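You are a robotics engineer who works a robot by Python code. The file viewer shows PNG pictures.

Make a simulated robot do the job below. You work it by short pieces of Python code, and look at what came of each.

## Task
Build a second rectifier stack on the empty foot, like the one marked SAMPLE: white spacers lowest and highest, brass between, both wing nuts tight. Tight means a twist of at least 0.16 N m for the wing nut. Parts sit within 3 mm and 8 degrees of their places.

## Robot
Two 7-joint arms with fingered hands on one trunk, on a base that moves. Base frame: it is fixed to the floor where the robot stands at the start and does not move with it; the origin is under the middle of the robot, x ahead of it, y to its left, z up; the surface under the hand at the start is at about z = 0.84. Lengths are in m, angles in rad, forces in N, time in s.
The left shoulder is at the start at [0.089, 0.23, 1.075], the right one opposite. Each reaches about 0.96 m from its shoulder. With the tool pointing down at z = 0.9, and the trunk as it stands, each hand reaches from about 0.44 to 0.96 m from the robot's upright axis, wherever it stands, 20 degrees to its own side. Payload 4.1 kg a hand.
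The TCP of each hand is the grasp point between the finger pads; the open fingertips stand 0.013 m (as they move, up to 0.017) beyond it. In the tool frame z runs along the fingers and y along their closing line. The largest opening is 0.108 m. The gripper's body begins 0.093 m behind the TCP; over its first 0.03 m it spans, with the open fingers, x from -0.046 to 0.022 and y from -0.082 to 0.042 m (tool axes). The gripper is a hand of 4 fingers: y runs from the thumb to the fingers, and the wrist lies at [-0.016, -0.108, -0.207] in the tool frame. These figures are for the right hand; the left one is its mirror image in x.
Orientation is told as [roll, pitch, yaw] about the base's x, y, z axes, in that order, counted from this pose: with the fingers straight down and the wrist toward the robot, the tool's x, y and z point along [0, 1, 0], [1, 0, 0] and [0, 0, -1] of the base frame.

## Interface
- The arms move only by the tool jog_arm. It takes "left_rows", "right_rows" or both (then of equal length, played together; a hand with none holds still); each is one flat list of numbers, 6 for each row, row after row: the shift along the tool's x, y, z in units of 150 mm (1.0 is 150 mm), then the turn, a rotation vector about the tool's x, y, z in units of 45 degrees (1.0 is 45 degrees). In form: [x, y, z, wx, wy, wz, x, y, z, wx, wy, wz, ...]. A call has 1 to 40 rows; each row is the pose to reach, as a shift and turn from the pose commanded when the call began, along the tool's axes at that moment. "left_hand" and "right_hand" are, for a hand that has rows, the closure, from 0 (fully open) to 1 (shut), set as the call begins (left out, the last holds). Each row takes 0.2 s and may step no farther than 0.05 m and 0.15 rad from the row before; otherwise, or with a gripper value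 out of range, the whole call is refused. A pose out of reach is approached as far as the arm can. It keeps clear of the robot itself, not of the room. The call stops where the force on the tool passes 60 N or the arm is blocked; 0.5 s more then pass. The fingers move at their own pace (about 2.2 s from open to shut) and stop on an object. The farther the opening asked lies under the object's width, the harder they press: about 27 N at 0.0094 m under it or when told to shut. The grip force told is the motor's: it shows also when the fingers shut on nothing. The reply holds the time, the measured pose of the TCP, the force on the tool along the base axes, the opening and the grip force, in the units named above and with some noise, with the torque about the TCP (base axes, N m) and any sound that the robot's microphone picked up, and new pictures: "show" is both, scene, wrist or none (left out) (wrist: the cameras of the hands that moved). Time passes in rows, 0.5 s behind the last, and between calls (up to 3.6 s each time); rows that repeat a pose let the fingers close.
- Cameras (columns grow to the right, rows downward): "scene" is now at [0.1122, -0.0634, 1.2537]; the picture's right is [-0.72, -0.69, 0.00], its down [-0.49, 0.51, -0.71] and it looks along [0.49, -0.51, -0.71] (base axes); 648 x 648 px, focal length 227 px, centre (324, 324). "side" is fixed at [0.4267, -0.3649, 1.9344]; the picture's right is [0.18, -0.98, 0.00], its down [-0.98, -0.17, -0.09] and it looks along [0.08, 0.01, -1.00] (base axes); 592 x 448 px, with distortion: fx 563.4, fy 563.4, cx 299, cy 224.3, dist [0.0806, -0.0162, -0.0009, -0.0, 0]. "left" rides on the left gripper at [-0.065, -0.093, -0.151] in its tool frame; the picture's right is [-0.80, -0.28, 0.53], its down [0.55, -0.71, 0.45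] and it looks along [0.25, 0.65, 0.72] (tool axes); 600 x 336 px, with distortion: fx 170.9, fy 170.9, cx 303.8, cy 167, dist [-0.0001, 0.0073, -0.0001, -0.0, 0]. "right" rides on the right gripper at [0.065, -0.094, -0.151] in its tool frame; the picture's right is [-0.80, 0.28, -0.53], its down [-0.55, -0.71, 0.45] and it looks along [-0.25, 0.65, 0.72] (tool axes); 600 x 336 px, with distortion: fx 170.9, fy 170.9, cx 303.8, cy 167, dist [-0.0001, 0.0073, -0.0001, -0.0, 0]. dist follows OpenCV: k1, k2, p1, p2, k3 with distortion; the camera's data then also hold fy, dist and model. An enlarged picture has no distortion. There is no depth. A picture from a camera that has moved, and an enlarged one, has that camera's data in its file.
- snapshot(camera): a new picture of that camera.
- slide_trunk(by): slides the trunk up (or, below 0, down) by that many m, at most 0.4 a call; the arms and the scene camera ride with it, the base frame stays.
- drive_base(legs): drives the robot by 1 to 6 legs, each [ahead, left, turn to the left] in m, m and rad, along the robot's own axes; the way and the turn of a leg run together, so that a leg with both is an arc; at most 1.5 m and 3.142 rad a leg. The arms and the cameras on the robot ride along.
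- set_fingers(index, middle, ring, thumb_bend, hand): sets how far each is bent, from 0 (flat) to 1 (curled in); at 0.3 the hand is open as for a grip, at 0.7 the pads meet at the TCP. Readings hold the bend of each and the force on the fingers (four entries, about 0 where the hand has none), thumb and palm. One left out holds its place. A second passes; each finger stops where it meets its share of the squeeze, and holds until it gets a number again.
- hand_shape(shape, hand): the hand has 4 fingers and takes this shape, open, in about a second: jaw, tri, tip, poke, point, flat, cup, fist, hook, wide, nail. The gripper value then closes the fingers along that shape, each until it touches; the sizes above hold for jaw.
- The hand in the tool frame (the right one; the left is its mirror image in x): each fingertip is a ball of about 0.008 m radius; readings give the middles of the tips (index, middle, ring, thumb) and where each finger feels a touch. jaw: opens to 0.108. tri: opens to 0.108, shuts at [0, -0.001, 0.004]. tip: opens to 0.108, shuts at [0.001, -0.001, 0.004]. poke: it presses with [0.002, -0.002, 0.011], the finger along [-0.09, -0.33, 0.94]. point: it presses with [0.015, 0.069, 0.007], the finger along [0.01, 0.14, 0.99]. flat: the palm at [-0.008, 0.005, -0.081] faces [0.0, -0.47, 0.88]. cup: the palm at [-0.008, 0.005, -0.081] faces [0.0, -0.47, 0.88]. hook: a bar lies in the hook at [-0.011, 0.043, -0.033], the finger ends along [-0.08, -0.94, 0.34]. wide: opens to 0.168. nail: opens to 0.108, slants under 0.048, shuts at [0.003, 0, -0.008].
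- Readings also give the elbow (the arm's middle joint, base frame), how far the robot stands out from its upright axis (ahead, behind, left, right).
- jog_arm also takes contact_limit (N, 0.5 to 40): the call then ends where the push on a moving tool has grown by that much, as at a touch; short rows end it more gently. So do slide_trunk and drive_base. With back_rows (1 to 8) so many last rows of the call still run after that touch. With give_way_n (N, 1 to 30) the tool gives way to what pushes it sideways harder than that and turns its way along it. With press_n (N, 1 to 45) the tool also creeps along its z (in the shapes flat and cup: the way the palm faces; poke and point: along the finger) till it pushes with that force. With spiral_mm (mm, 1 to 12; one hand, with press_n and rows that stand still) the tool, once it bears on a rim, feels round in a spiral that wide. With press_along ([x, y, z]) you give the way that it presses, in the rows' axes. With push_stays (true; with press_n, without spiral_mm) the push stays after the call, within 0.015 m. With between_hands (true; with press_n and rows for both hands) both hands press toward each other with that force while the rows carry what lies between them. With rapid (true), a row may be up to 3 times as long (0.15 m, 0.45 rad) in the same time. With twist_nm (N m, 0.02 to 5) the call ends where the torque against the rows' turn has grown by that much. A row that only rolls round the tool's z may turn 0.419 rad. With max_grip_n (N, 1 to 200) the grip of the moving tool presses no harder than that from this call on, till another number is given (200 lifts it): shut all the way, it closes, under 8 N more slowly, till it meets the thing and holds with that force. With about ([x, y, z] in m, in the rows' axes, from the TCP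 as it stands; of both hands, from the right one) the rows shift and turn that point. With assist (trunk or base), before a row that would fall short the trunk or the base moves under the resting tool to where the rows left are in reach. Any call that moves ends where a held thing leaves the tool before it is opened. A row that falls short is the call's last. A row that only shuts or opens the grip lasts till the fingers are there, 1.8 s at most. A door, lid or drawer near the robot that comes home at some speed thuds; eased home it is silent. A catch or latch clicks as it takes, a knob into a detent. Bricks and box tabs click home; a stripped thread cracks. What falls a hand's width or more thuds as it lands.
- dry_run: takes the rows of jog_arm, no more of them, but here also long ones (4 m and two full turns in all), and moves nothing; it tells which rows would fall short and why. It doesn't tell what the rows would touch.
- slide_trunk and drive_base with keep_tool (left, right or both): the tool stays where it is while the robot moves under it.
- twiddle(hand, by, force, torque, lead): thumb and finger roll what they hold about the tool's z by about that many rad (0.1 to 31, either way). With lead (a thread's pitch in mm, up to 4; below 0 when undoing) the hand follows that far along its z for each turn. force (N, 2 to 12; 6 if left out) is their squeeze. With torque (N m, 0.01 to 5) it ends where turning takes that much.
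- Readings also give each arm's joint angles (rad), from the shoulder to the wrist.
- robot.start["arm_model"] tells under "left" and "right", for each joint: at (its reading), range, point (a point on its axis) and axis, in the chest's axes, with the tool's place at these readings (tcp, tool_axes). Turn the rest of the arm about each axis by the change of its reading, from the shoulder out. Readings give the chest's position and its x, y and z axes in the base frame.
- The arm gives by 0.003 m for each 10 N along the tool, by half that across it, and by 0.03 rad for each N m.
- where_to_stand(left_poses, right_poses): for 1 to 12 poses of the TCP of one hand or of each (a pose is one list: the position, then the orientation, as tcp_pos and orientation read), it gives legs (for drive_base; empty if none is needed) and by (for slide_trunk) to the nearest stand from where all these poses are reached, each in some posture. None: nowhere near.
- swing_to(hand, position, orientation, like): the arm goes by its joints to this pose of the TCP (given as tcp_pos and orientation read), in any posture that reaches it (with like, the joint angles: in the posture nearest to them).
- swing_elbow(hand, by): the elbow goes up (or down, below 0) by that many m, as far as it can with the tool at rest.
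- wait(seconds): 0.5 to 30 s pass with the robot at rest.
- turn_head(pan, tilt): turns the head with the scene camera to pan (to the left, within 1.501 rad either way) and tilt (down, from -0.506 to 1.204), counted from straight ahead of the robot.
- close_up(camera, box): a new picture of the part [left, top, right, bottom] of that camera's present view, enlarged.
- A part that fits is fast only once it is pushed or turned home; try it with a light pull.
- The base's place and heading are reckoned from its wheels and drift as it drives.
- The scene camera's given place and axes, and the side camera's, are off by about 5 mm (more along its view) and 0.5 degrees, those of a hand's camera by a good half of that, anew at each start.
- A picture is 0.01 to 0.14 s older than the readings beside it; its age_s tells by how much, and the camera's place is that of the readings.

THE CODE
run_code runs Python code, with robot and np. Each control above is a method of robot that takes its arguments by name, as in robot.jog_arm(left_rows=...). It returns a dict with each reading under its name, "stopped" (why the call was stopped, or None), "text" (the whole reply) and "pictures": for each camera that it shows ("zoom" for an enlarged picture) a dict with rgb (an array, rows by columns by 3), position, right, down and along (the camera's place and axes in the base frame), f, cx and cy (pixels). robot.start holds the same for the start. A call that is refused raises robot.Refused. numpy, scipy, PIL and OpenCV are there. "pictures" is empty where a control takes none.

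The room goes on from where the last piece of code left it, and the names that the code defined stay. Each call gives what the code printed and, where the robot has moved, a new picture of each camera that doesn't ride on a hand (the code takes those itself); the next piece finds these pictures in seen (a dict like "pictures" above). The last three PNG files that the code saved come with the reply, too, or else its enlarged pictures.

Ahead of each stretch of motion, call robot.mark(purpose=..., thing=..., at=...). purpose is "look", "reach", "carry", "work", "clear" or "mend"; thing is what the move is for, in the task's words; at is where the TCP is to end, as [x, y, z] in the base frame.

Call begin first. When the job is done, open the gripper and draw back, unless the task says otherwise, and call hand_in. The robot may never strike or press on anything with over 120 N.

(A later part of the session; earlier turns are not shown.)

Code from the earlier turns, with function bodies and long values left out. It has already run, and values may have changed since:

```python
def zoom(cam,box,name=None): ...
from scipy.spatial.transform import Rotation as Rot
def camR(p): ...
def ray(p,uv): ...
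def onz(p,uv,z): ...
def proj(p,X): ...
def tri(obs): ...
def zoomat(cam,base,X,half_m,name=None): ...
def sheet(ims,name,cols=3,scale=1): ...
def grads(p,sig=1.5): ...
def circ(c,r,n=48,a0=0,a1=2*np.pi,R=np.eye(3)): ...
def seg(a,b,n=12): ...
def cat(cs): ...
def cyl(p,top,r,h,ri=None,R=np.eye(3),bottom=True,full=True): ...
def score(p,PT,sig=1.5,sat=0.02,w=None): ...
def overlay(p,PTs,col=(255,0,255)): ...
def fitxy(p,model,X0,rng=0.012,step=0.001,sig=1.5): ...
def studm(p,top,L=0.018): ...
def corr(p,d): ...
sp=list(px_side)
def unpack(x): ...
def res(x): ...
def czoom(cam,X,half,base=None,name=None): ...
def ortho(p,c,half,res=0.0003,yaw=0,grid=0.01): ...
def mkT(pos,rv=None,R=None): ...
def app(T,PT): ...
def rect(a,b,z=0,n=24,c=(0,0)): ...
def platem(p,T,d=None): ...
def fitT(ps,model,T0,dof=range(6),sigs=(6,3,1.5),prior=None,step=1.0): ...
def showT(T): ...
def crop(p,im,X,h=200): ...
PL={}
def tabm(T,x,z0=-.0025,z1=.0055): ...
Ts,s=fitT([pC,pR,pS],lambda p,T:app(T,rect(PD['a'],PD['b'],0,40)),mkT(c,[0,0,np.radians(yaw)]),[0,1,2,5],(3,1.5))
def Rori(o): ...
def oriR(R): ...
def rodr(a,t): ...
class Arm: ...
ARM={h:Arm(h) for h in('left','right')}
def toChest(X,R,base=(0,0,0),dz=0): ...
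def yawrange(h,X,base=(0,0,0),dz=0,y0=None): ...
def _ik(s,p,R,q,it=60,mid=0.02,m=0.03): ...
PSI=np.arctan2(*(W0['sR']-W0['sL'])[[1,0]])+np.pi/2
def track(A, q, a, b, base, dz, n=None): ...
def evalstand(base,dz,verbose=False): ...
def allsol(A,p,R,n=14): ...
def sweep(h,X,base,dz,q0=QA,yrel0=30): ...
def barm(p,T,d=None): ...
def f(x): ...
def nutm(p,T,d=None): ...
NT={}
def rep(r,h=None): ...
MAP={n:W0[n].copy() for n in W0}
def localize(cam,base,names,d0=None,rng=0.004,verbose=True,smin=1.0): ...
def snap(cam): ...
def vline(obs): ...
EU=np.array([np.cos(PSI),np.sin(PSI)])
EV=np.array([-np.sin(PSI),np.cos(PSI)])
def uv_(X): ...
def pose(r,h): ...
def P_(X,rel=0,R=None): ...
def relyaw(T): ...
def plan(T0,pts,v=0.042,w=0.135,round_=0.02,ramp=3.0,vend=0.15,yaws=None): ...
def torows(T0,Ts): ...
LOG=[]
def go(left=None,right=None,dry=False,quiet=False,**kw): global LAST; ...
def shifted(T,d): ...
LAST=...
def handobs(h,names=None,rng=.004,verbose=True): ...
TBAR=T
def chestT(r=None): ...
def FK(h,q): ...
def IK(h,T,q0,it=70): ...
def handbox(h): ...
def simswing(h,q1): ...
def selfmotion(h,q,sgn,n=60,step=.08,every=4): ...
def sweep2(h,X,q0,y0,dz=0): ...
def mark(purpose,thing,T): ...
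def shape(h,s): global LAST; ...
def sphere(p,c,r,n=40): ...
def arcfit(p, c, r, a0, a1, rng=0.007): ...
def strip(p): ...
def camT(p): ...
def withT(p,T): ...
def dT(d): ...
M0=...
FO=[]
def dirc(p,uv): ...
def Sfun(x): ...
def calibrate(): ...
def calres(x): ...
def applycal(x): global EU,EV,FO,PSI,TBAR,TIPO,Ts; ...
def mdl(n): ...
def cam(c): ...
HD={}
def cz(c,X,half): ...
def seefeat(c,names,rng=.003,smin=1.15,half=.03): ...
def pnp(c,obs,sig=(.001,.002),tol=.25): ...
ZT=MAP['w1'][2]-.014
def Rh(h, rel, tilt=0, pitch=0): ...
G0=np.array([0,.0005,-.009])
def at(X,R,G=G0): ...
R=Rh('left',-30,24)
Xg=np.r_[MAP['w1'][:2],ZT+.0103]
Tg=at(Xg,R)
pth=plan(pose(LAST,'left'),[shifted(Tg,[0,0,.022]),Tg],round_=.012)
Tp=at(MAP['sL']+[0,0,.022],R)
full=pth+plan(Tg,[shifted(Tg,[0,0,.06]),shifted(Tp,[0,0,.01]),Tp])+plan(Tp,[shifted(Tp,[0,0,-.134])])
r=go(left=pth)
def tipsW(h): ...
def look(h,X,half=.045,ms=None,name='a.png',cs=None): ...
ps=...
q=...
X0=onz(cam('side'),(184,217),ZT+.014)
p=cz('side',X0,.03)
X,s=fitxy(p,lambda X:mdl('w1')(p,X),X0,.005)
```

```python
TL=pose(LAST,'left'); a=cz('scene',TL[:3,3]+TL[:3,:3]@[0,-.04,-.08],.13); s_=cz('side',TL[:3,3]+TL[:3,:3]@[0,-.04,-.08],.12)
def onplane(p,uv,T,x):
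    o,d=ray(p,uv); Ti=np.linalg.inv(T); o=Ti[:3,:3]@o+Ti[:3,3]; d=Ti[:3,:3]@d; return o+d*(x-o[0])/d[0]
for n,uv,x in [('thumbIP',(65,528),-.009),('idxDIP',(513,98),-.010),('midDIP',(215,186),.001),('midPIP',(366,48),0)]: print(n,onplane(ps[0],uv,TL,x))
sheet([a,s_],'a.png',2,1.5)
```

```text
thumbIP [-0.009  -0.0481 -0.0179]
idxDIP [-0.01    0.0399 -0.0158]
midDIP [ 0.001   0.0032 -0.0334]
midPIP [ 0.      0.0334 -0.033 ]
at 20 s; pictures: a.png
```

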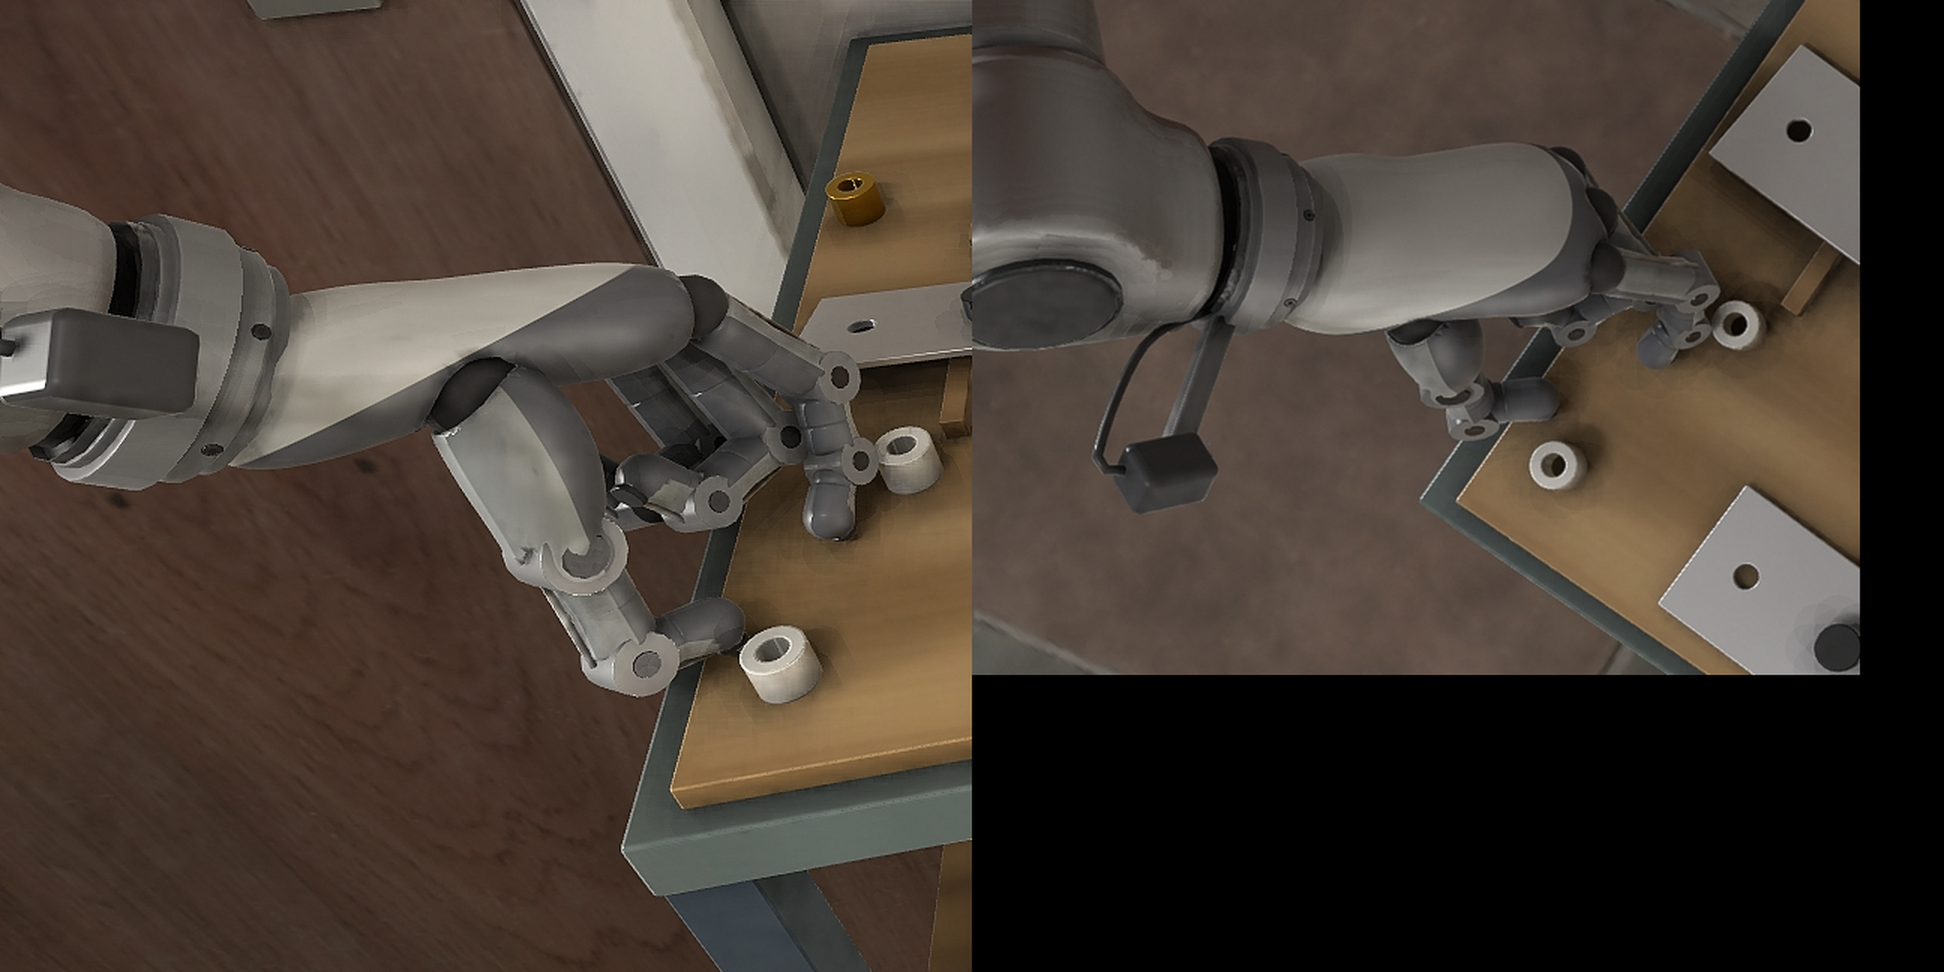

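```python
def handsph(h,w=.033):
    o=(w-.033)/2
    caps=[((0,.0243+o,-.008),(-.002,.040+o,-.016),.0078,.009),((-.002,.040+o,-.016),(-.005,.050+o*.7,-.042),.009,.011),((-.005,.050+o*.7,-.042),(-.010,.027,-.088),.011,.012),
      ((0,-.0232-o,-.0097),(.001,-.048-o,-.018),.0082,.0105),((.001,-.048-o,-.018),(.002,-.054-o*.7,-.048),.0105,.014),((.002,-.050-o*.7,-.052),(.002,-.052,-.10),.016,.021),
      ((.0096,-.0043,-.0513),(.010,.003,-.0334),.008,.009),((.010,.003,-.0334),(.010,.0334,-.036),.009,.011),((.010,.0334,-.036),(.010,.030,-.09),.011,.012),
      ((.027,-.0086,-.06),(.029,.0,-.042),.008,.009),((.029,.0,-.042),(.031,.028,-.044),.009,.011),((.031,.028,-.044),(.032,.024,-.095),.011,.012),
      ((-.004,.012,-.10),(.002,-.075,-.165),.019,.024),((.028,.010,-.10),(.026,-.075,-.165),.019,.024),((.014,-.09,-.185),(.016,-.13,-.235),.04,.048),
      ((-.070,-.100,-.160),(-.075,-.118,-.178),.018,.018),((-.07,-.105,-.175),(-.01,-.1,-.195),.009,.009)]
    out=[]
    for a,b,r0,r1 in caps:
        a=np.array(a);b=np.array(b);n=max(2,int(np.linalg.norm(b-a)/(.6*min(r0,r1)))+1)
        for t in np.linspace(0,1,n): out.append(np.r_[a+t*(b-a),r0+t*(r1-r0)])
    out=np.array(out)
    if h=='right': out[:,0]*=-1
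    return out
def UVZ(X): X=np.atleast_2d(X); return np.c_[X[:,:2]@EU,X[:,:2]@EV,X[:,2]]
def XYZ(u,v,z): return np.r_[u*EU+v*EV,z]
def sdbox(P,T,lo,hi):
    L=(P-T[:3,3])@T[:3,:3]; c=(np.array(lo)+hi)/2; q=np.abs(L-c)-(np.array(hi)-lo)/2
    return np.linalg.norm(np.maximum(q,0),axis=1)+np.minimum(q.max(1),0)
def sdcyl(P,top,r,h):
    q=np.c_[np.linalg.norm(P[:,:2]-top[:2],axis=1)-r,np.abs(P[:,2]-top[2]+h/2)-h/2]
    return np.linalg.norm(np.maximum(q,0),axis=1)+np.minimum(q.max(1),0)
RIB=[onz(cam('side'),uv,ZT+.008) for uv in [(264,115),(285,128),(233,159),(255,172),(334,162),(355,176),(324,221),(204,204),(225,217)]]
LOOSE=set(sp)|set(PL)|{'bar','n1','n2'}; STACK=[ZT+.015]
def obstacles(skip=()):
    TU=mkT([0,0,0],[0,0,PSI]); F=mkT((MAP['sL']+MAP['sR'])/2*[1,1,0],[0,0,PSI-np.pi/2])
    O={'wall':lambda P:sdbox(P,TU,[.812,-3,0],[2,3,3]),'door':lambda P:sdbox(P,TU,[.695,.152,0],[2,3,3]),'handle':lambda P:sdbox(P,TU,[.63,.24,.93],[.7,.42,1.06]),
       'rack':lambda P:sdbox(P,TU,[-1,-1.4,0],[.17,-.875,2]),'table':lambda P:sdbox(P,TU,[.37,-1.3,0],[.81,.145,ZT]),
       'sample':lambda P:np.minimum.reduce([sdbox(P,Ts,[-.066,-.028,-.1],[.066,.028,0]),sdbox(P,Ts,[-.05,-.049,-.072],[.05,0,.006]),sdbox(P,Ts,[-.066,-.0125,0],[.066,.0125,.041]),sdbox(P,Ts,[-.075,-.035,-.1],[.075,.035,-.085])]),
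       'foot':lambda P:sdbox(P,F,[-.075,-.035,0],[.075,.035,ZT+.015]),'sL':lambda P:sdcyl(P,MAP['sL'],.004,.13),'sR':lambda P:sdcyl(P,MAP['sR'],.004,.13)}
    if len(STACK)>1: O['stack']=lambda P:np.minimum(sdbox(P,F,[-.066,-.028,0],[.066,.028,STACK[-1]]),sdbox(P,F,[-.05,-.049,0],[.05,-.026,STACK[-1]+.005]))
    O['ribs']=lambda P:np.minimum.reduce([sdbox(P,mkT(X,[0,0,PSI]),[-.024,-.004,-.008],[.024,.004,0]) for X in RIB])
    for n in LOOSE:
        if n in sp: O[n]=lambda P,n=n:sdcyl(P,MAP[n],.009,.014)
        elif n in PL:
            x={'r':.04,'y':0,'b':-.04}[n[0]]
            O[n]=lambda P,n=n,x=x:np.minimum.reduce([sdbox(P,PL[n],[-.066,-.028,-.003],[.066,.028,0]),sdbox(P,PL[n],[x-.009,-.048,-.003],[x+.009,-.025,.005]),sdcyl(P,PL[n][:3,3]+[0,0,.008],.009,.008)])
        elif n=='bar': O[n]=lambda P:sdbox(P,TBAR,[-.06,-.0125,-.01],[.06,.0125,0])
        else: O[n]=lambda P,n=n:np.minimum(sdbox(P,NT[n],[-.02,-.002,-.01],[.02,.002,.008]),sdcyl(P,NT[n][:3,3],.008,.01))
    return {k:v for k,v in O.items() if k not in skip}
def clear(h,Ts_,w=.033,skip=(),extra=None,top=4):
    S=handsph(h,w)
    if extra is not None: S=np.vstack([S,extra])
    O=obstacles(skip); out={}
    P=np.vstack([S[:,:3]@T[:3,:3].T+T[:3,3] for T in Ts_]); Rr=np.tile(S[:,3],len(Ts_))
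    for k,f in O.items():
        d=f(P)-Rr; i=d.argmin(); out[k]=(round(float(d[i]*1e3),1),int(i//len(S)))
    return sorted(out.items(),key=lambda a:a[1])[:top]
def simq(h,Ts_,q=None):
    q=np.array(LAST[h+'_joint angles'] if q is None else q); Ci=np.linalg.inv(chestT()); A=ARM[h]; mg=9;E=0;dq=0;j=0
    for T in Ts_:
        D=Ci@T; q2,e=A.ik(D[:3,3]-[.006,0,-.001],D[:3,:3],q,it=10,m=0); dq=max(dq,np.abs(q2-q).max()); q=q2; E=max(E,e)
        m=np.minimum(q-A.rng[:,0],A.rng[:,1]-q)
        if m.min()<mg: mg=m.min(); j=m.argmin()+1
    El=FK(h,q)[1][3]
    return q,'q %s margin %.2f(j%d) err %.4f dq %.2f elb %s'%(np.round(q,2),mg,j,E,dq,np.round(UVZ(El)[0],2))
S=handsph('left'); Pw=S[:,:3]@TL[:3,:3].T+TL[:3,3]
sheet([overlay(p,[sphere(p,c,r,14) for c,r in zip(Pw,S[:,3])]) for p in (a,s_)],'a.png',2,1.5)
print(clear('left',[TL])); print(UVZ(np.array(RIB)))
```

```text
[('w1', (1.1, 0)), ('table', (3.0, 0)), ('w2', (7.9, 0)), ('ribs', (30.9, 0))]
[[ 0.7416  0.0632  0.8579]
 [ 0.7433  0.0149  0.8579]
 [ 0.6363  0.0643  0.8579]
 [ 0.6392  0.0146  0.8579]
 [ 0.7411 -0.1014  0.8579]
 [ 0.7411 -0.1504  0.8579]
 [ 0.6349 -0.1494  0.8579]
 [ 0.5327  0.0608  0.8579]
 [ 0.5346  0.013   0.8579]]
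at 20 s; pictures: a.png
```

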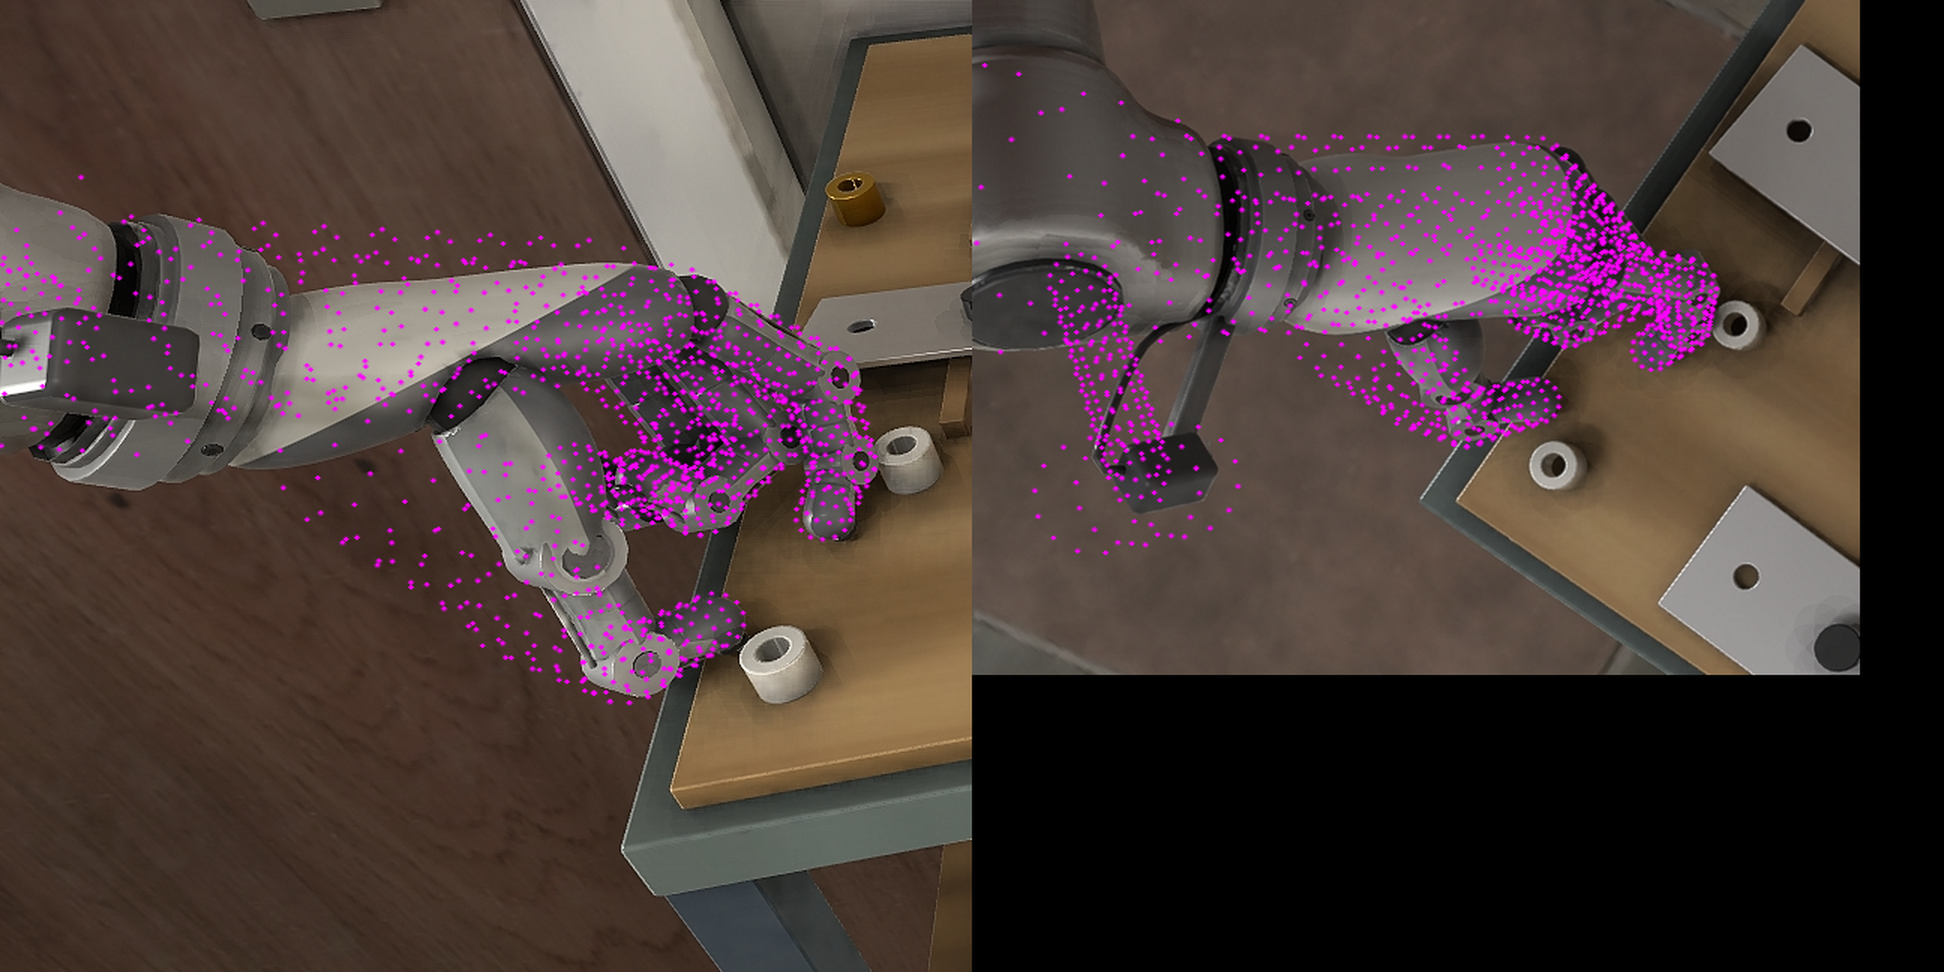

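```python
for n,uv,x in [('thumbMCP',(587,557),-.012),('base',(478,400),-.012),('idxPIP',(838,377),-.012),('idxMCP',(705,303),-.015)]: print(n,onplane(a,np.array(uv)/1.5,TL,x))
def handsph(h,w=.033):
    o=(w-.033)/2
    caps=[((0,.0243+o,-.008),(-.002,.040+o,-.016),.0078,.009),((-.002,.040+o,-.016),(-.005,.050+o*.7,-.040),.009,.011),((-.005,.050+o*.7,-.040),(-.010,.027,-.088),.011,.012),
      ((0,-.0232-o,-.0097),(.001,-.048-o,-.018),.0082,.0105),((.001,-.048-o,-.018),(.001,-.046-o*.7,-.048),.0105,.014),((.001,-.042-o*.7,-.055),(.001,-.030,-.095),.016,.019),
      ((.0096,-.0043,-.0513),(.010,.003,-.0334),.008,.009),((.010,.003,-.0334),(.010,.0334,-.036),.009,.011),((.010,.0334,-.036),(.010,.030,-.09),.011,.012),
      ((.027,-.0086,-.06),(.029,.0,-.042),.008,.009),((.029,.0,-.042),(.031,.028,-.044),.009,.011),((.031,.028,-.044),(.032,.024,-.095),.011,.012),
      ((-.004,.012,-.10),(.002,-.075,-.165),.019,.024),((.028,.010,-.10),(.026,-.075,-.165),.019,.024),((.014,-.09,-.185),(.016,-.13,-.235),.04,.048),
      ((-.067,-.098,-.158),(-.070,-.110,-.171),.017,.017),((-.06,-.10,-.168),(-.01,-.095,-.18),.009,.009)]
    out=[]
    for a,b,r0,r1 in caps:
        a=np.array(a);b=np.array(b);n=max(2,int(np.linalg.norm(b-a)/(.6*min(r0,r1)))+1)
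        for t in np.linspace(0,1,n): out.append(np.r_[a+t*(b-a),r0+t*(r1-r0)])
    out=np.array(out)
    if h=='right': out[:,0]*=-1
    return out
def line(T0,T1,v=.012,ramp=2.5): return plan(T0,[T1],v=v,w=.06,ramp=ramp,vend=.2)
def up(T,dz): return shifted(T,[0,0,dz])
for rel in (-10,0,15,30):
    R=Rh('left',rel,24); Tg=at(np.r_[MAP['w2'][:2],ZT+.0103],R); T0=pose(LAST,'left')
    p1=plan(T0,[shifted(T0,np.r_[-.003*T0[:2,1],.05]),up(Tg,.05)],w=.1); p2=line(up(Tg,.05),Tg)
    Tp=at(MAP['sL']+[0,0,.02],R); p3=plan(Tg,[up(Tg,.06),up(Tp,.012),Tp]); p4=line(Tp,up(Tp,-.1325))
    q,t=simq('left',p1+p2); print(rel,t,clear('left',p2,skip=['table'])); q,t=simq('left',p3+p4,q); print('   ',t,clear('left',p3+p4,w=.018,skip=['w2','table']))
```

```text
thumbMCP [-0.012  -0.04   -0.0521]
base [-0.012  -0.0309 -0.1009]
idxPIP [-0.012   0.0516 -0.0404]
idxMCP [-0.015   0.0328 -0.0838]
-10 q [ 1.3   1.66 -1.4   2.25 -1.86  0.61 -1.96] margin 0.00(j7) err 0.0000 dq 0.24 elb [0.17 0.49 1.14] [('w2', (6.5, 5)), ('w1', (27.7, 6)), ('y2', (49.2, 6)), ('ribs', (58.2, 6))]
    q [ 1.58  0.86 -1.37  1.99 -2.11  1.03 -1.39] margin 0.27(j4) err 0.0000 dq 0.13 elb [0.37 0.27 1.12] [('foot', (1.9, 25)), ('sL', (4.0, 14)), ('w3', (30.0, 25)), ('w1', (37.0, 0))]
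0 q [ 1.33  1.64 -1.37  2.33 -2.06  0.77 -1.59] margin 0.00(j7) err 0.0000 dq 0.23 elb [0.17 0.49 1.15] [('w2', (6.5, 5)), ('w1', (31.6, 6)), ('y2', (52.6, 6)), ('ribs', (62.6, 6))]
    q [ 1.6   0.81 -1.37  2.02 -2.17  1.2  -1.17] margin 0.18(j4) err 0.0000 dq 0.11 elb [0.38 0.25 1.13] [('foot', (1.9, 25)), ('sL', (4.0, 14)), ('w3', (30.6, 25)), ('w1', (39.8, 0))]
15 q [ 1.37  1.56 -1.35  2.43 -2.21  1.07 -1.19] margin 0.00(j7) err 0.0000 dq 0.24 elb [0.2  0.47 1.14] [('w2', (6.5, 5)), ('w1', (39.7, 6)), ('y2', (46.1, 6)), ('ribs', (70.4, 6))]
    q [ 1.64  0.72 -1.38  2.01 -2.19  1.43 -0.9 ] margin 0.09(j4) err 0.0000 dq 0.12 elb [0.39 0.21 1.13] [('foot', (1.9, 25)), ('sL', (4.0, 14)), ('w3', (33.9, 25)), ('y2', (44.2, 25))]
30 q [ 1.41  1.43 -1.34  2.47 -2.24  1.38 -0.87] margin 0.00(j7) err 0.0000 dq 0.23 elb [0.24 0.45 1.14] [('w2', (6.5, 5)), ('y2', (37.0, 6)), ('w1', (49.1, 6)), ('ribs', (79.6, 6))]
    q [ 1.66  0.62 -1.38  1.96 -2.16  1.64 -0.67] margin 0.05(j4) err 0.0000 dq 0.12 elb [0.39 0.17 1.13] [('foot', (1.9, 25)), ('sL', (4.0, 14)), ('w3', (39.8, 25)), ('y2', (39.8, 25))]
at 20 s; pictures: none, as the robot has not moved
```

```python
R=Rh('left',-10,24); Xg=np.r_[MAP['w2'][:2],ZT+.0103]; Tg=at(Xg,R); T0=pose(LAST,'left')
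Ta=shifted(T0,np.r_[-.005*T0[:2,1],.035])
pth=plan(T0,[Ta,up(Ta,.02),up(Tg,.055),up(Tg,.032)],v=.02,w=.075,round_=.012)
print(len(pth),simq('left',pth)[1],clear('left',pth))
mark('mend','white spacer',up(Tg,.032))
r=go(left=pth); print(up(Tg,.032)[:3,3])
def hfix(h,names,rng=.002,sig=(.001,.002),verbose=True):
    HD.pop(h,None); obs=seefeat(h,names,rng); d,obs=pnp(h,obs,sig)
    if verbose: print(h,'pnp',np.round(d*1e3,1),[(o[0],np.round(o[3][:2]*1e3,1).tolist()) for o in obs])
    return d,obs
d,obs=hfix('left',['w1','w2','b6','hy2a','hy2b','dy2','hredb','w3','hy1a'])
FO.append(('left',pose(LAST,'left'),[(MAP[o[0]].copy(),o[1]) for o in obs],False))
```

```text
12 q [ 1.33  1.69 -1.36  2.24 -1.74  0.65 -2.04] margin 0.00(j7) err 0.0000 dq 0.18 elb [0.16 0.49 1.15] [('w1', (4.0, 0)), ('table', (7.1, 0)), ('w2', (8.0, 0)), ('ribs', (33.0, 0))]
t 22.2 stopped: None
left pos [0.4149, -0.0711, 0.8833] ori [-23.8  -0.1 -33.3] F [0.6, -0.2, -0.6] M [0.01, 0.02, 0.01] w 0.033 g 0.1 q [1.314, 1.688, -1.342, 2.236, -1.749, 0.649, -2.032] elb [0.3373, 0.3908, 1.1531]
  * left joints allow a turn about the tool's z of : [0.175, -5.76]
  * stops so far : 1
[ 0.4139 -0.072   0.884 ]
left pnp [ 0.7 -1.   1.1  0.7  0.1 -2.4] [('w1', [-0.3, 1.6]), ('b6', [-0.5, 1.4]), ('hy2a', [-0.7, 2.1]), ('hy2b', [-0.4, 1.8]), ('dy2', [-0.5, 1.5]), ('hredb', [-0.6, 1.5]), ('w3', [-1.0, 2.3]), ('hy1a', [-0.9, 2.1])]
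at 22 s; pictures: scene, side, 378_zoom.png, 379_zoom.png, 380_zoom.png
```

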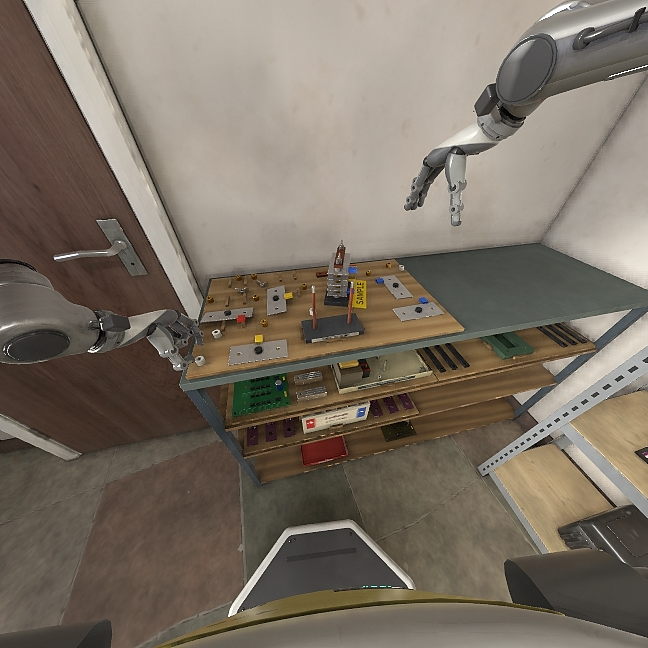

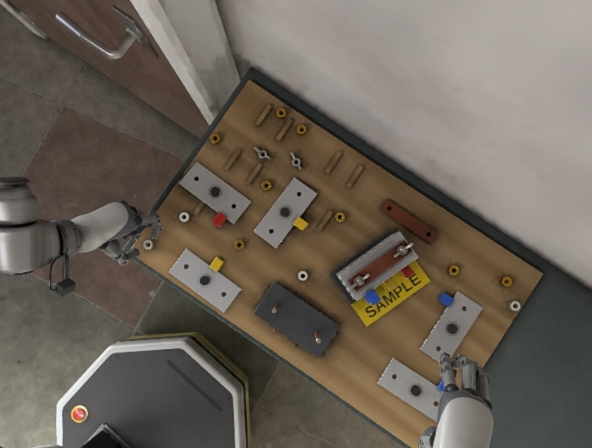

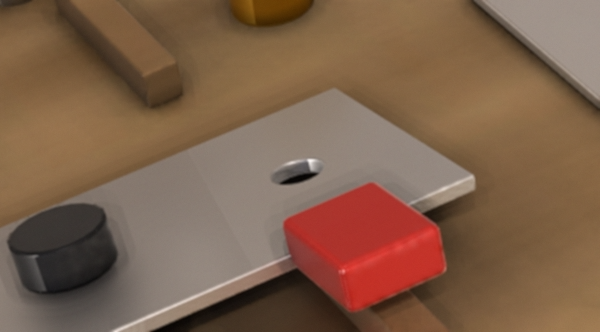

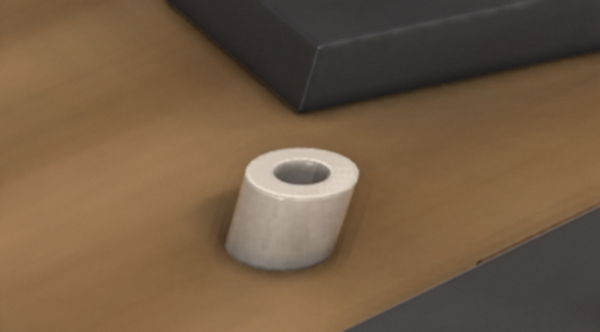

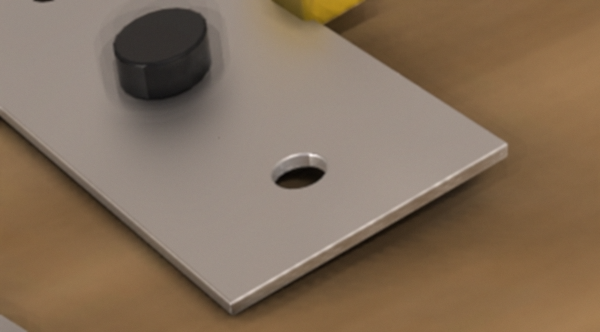

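```python
def cur(h): return pose(LAST,h)@M0[h]@HD.get(h,np.eye(4))@np.linalg.inv(M0[h])
def hfix(h,names,rng=.003,sig=(.001,.002),verbose=True):
    HD.pop(h,None); obs=seefeat(h,names,rng)
    if len(obs)<2: print('hfix: too few',[o[0] for o in obs]); return
    d,obs=pnp(h,obs,sig); HD[h]=dT(d)
    FO.append((h,pose(LAST,h),[(MAP[o[0]].copy(),o[1]) for o in obs],False))
    if verbose: print(h,'true-read mm',np.round((cur(h)-pose(LAST,h))[:3,3]*1e3,1),'rot mrad',np.round(d[3:]*1e3,1),[o[0] for o in obs])
def go(left=None,right=None,dry=False,quiet=False,**kw):
    global LAST
    paths={h:list(p) for h,p in(('left',left),('right',right)) if p is not None}; n=max(len(p) for p in paths.values())
    a={h+'_rows':torows(cur(h),p+[p[-1]]*(n-len(p))) for h,p in paths.items()}
    if dry: return robot.dry_run(**a)['text']
    r=robot.jog_arm(**a,**kw); LAST=r; LOG.append({k:v for k,v in r.items() if k!='pictures'}); HD.clear()
    if not quiet: rep(r,list(paths)[0] if len(paths)==1 else None)
    return r
def tipsW(h): T=cur(h); return np.array(LAST[h+'_fingertips'])@T[:3,:3].T+T[:3,3]
HD['left']=dT(d); print((cur('left')-pose(LAST,'left'))[:3,3]*1e3)
mark('reach','white spacer',Tg)
pth=line(cur('left'),Tg,v=.009); r=go(left=pth); print(len(pth),Tg[:3,3],r['left_finger forces'])
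hfix('left',['w1','w2','b6','hy2a','hy2b','dy2','hredb','w3']); print(np.linalg.inv(cur('left'))@np.r_[Xg,1])
ps=look('left',Xg,ms=lambda p:[sphere(p,t,.0075) for t in tipsW('left')[[0,3]]]+[mdl('w2')(p,MAP['w2'])])
```

```text
[ 0.4129 -1.7313 -0.2447]
t 23.7 stopped: None
left pos [0.4135, -0.0719, 0.8525] ori [-24.   -0.2 -34. ] F [0.0, -0.2, 0.8] M [0.02, -0.03, 0.0] w 0.033 g 0.1 q [1.257, 1.66, -1.358, 2.239, -1.848, 0.607, -1.983] elb [0.3429, 0.3864, 1.1418]
  * left joints allow a turn about the tool's z of : [0.175, -5.76]
  * stops so far : 1
6 [ 0.4139 -0.072   0.852 ] [0.1, 0.0, 0.0, 0.1, 0.0, 0.0]
left true-read mm [-0.1 -0.4 -0.2] rot mrad [-2.  -2.1 -1.2] ['w1', 'w2', 'hy2a', 'hy2b', 'dy2', 'hredb', 'w3']
[ 0.0007  0.0008 -0.0089  1.    ]
at 24 s; pictures: scene, side, a.png
```

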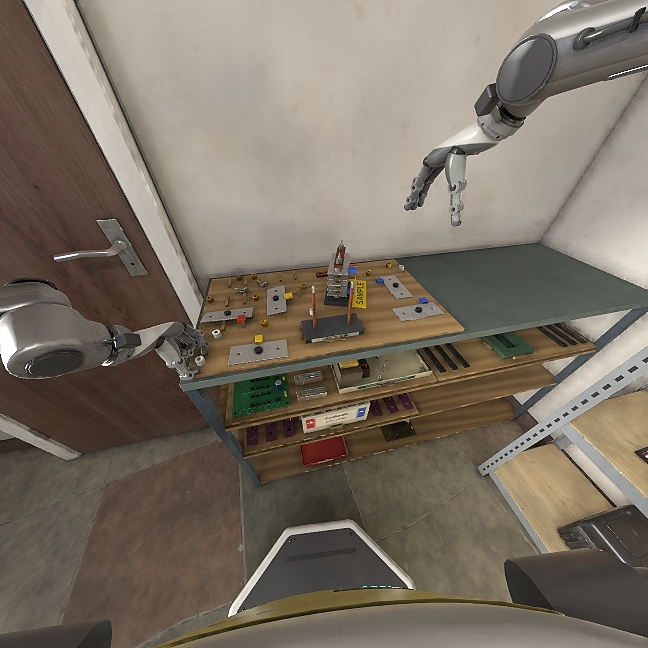

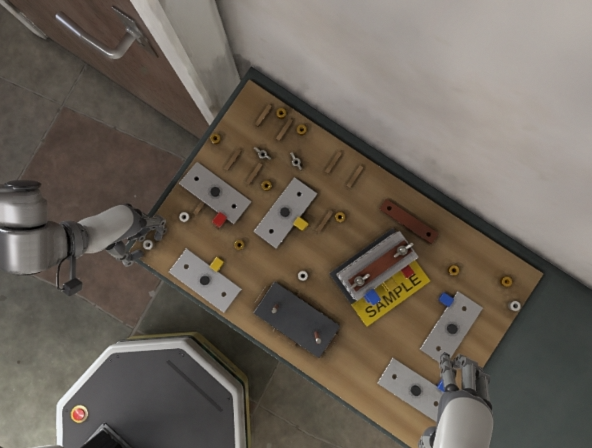

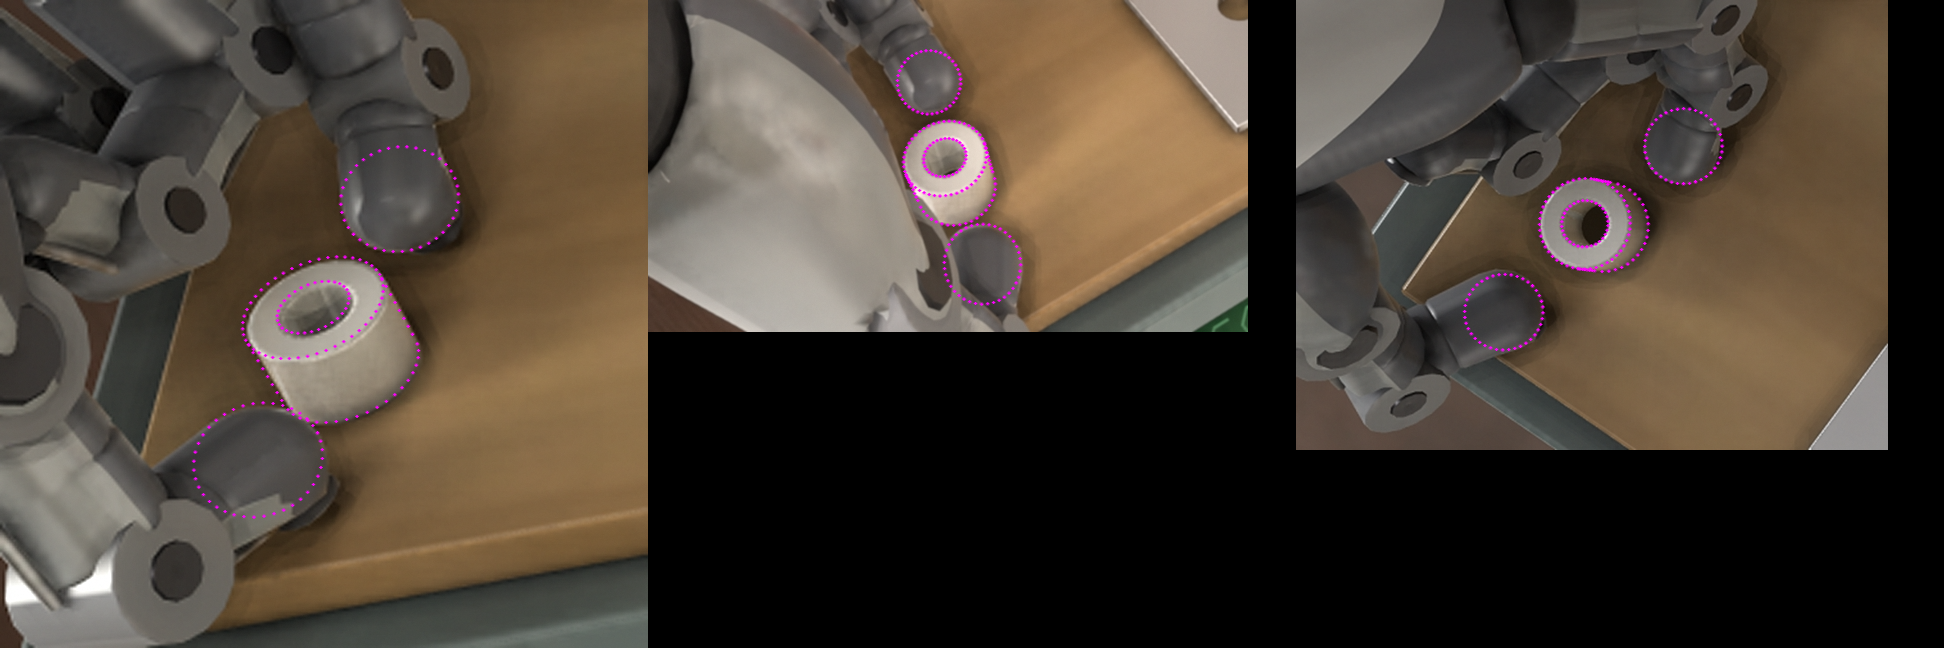

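```python
def grip(h,val,n=None,rows=1,**kw):
    global LAST
    a={h+'_rows':[0.]*6*rows,h+'_hand':float(val)}
    if n: a['max_grip_n']=n
    keep=dict(HD); r=robot.jog_arm(**a,**kw); LAST=r; LOG.append({k:v for k,v in r.items() if k!='pictures'}); HD.clear(); rep(r,h); print('  tips',r[h+'_fingertips'][0],r[h+'_fingertips'][3],r[h+'_finger forces']); return r
r=grip('left',1,8)
hfix('left',['w1','b6','hy2a','hy2b','dy2','hredb','w3'])
def spm(p,T): return cyl(p,T[:3,3],.009,.014,.0046,R=T[:3,:3])
ps=look('left',Xg,ms=lambda p:[sphere(p,t,.0075) for t in tipsW('left')[[0,3]]]+[mdl('w2')(p,MAP['w2'])])
```

```text
t 25.4 stopped: None
left pos [0.4135, -0.0719, 0.8527] ori [-23.9  -0.1 -33.8] F [0.6, -0.2, 0.3] M [0.02, 0.03, 0.0] w 0.014 g 8.1 q [1.257, 1.66, -1.358, 2.239, -1.848, 0.609, -1.983] elb [0.3429, 0.3864, 1.1418]
  * left_mean force : [0.07, -0.22, 0.12]
  * left_touch : [[-0.0009, 0.0082, -0.0089], None, None, [-0.0007, -0.0087, -0.0102]]
  * right_mean force : [-0.22, -0.1, 0.14]
  * left joints allow a turn about the tool's z of : [0.175, -5.76]
  * stops so far : 1
  tips [-0.0025, 0.0125, -0.008] [-0.0008, -0.0152, -0.0083] [6.0, 0.0, 0.1, 0.0, 5.9, 0.1]
left true-read mm [-0.  -0.5 -0.3] rot mrad [-0.2 -0.1 -0.6] ['w1', 'hy2a', 'hy2b', 'dy2', 'hredb', 'w3']
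at 25 s; pictures: scene, side, a.png
```

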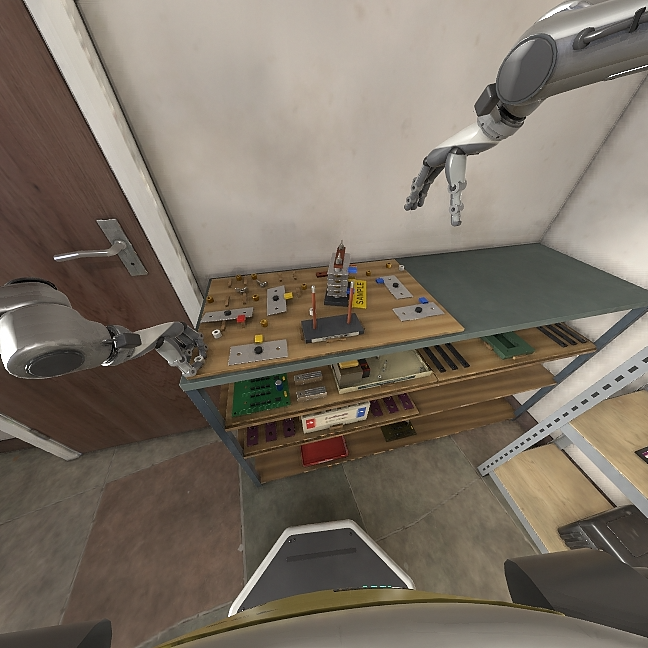

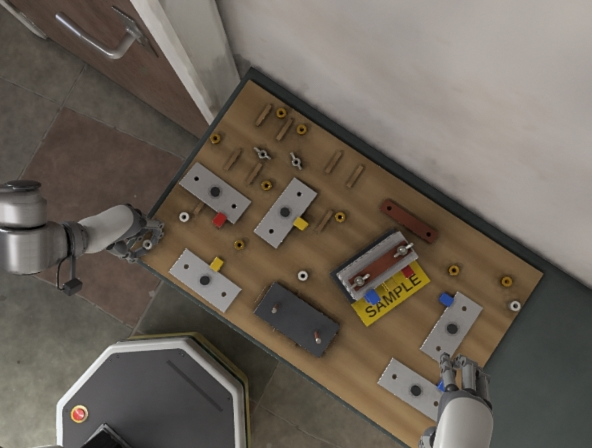

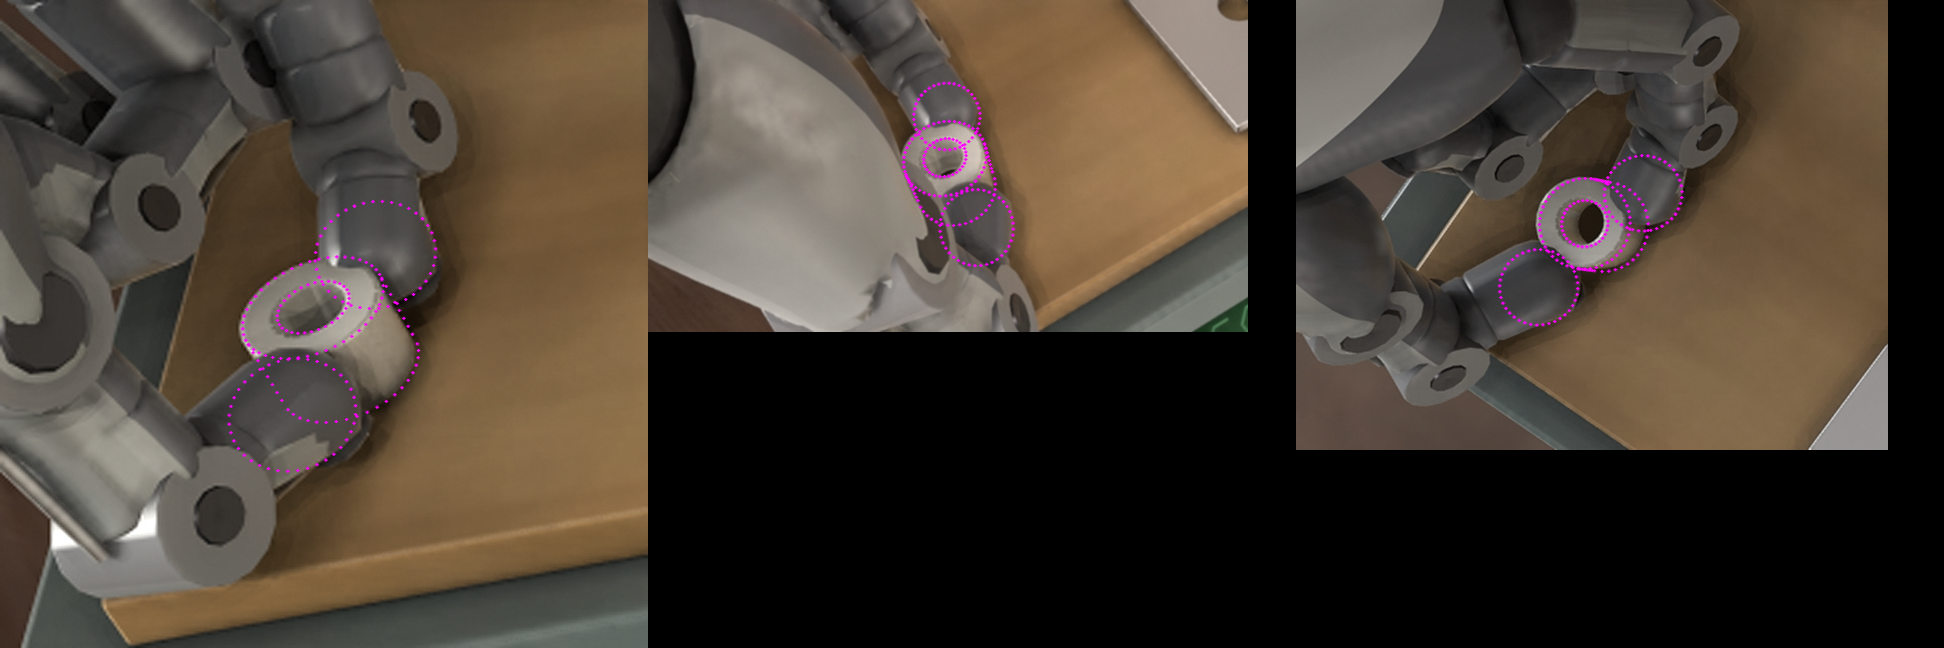

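```python
def unmap(n):
    LOOSE.discard(n)
    for k in list(MAP):
        if k==n or k in('h'+n+'a','h'+n+'b','d'+n): MAP.pop(k)
ps=[cz(c,MAP['w2'],.03) for c in('left','side')]
Tsp,s=fitT(ps,spm,mkT(MAP['w2'],[0,0,0]),[0,1],(2,1.5)); print(showT(Tsp),s)
IN={'left':np.linalg.inv(cur('left'))@Tsp}; unmap('w2'); print(IN['left'][:3,3])
def tool_for(h,Tobj): return Tobj@np.linalg.inv(IN[h])
T0=cur('left'); Th=tool_for('left',mkT(MAP['sL']+[0,0,.014+.008],[0,0,0]))
mid=up(T0,.075); mid[:2,3]+=.1*(Th-T0)[:2,3]; pre=up(Th,.022); pre2=pre.copy(); pre2[:2,3]-=.25*(Th-T0)[:2,3]
pth=plan(T0,[up(T0,.025),mid,pre2,pre,Th],v=.036,round_=.02)
print(len(pth),simq('left',pth)[1],clear('left',pth[2:],w=.018))
mark('carry','white spacer',Th); r=go(left=pth); print(Th[:3,3],r['left_fingertips'])
ps=look('left',MAP['sL']+[0,0,.01],.04,ms=lambda p:[spm(p,cur('left')@IN['left']),studm(p,MAP['sL'])])
```

```text
[ 0.4166 -0.0685  0.8639  0.      0.      0.    ] 1.3360274592228794
[-0.0001  0.0004 -0.0125]
13 q [ 1.74  0.93 -1.25  1.91 -1.81  1.13 -1.57] margin 0.27(j4) err 0.0000 dq 0.10 elb [0.35 0.28 1.19] [('sL', (14.0, 10)), ('table', (59.1, 0)), ('w1', (63.3, 0)), ('y2', (68.0, 0))]
t 29.3 stopped: None
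left pos [0.3414, -0.3338, 0.9987] ori [-23.9  -0.1 -33.8] F [-0.3, -0.1, 1.2] M [0.0, -0.02, -0.01] w 0.0123 g 8.7 q [1.77, 0.944, -1.285, 1.909, -1.794, 1.1, -1.567] elb [0.4298, 0.1178, 1.1974]
  * left_touch : [[-0.0017, 0.0098, -0.0078], None, None, [-0.0001, -0.0076, -0.0098]]
  * left joints allow a turn about the tool's z of : [0.873, -6.283]
  * stops so far : 1
[ 0.3437 -0.3356  0.9986] [[-0.0018, 0.0131, -0.0066], [0.0086, -0.0024, -0.0629], [0.0264, -0.0053, -0.0708], [-0.0008, -0.0152, -0.0083]]
at 29 s; pictures: scene, side, a.png
```

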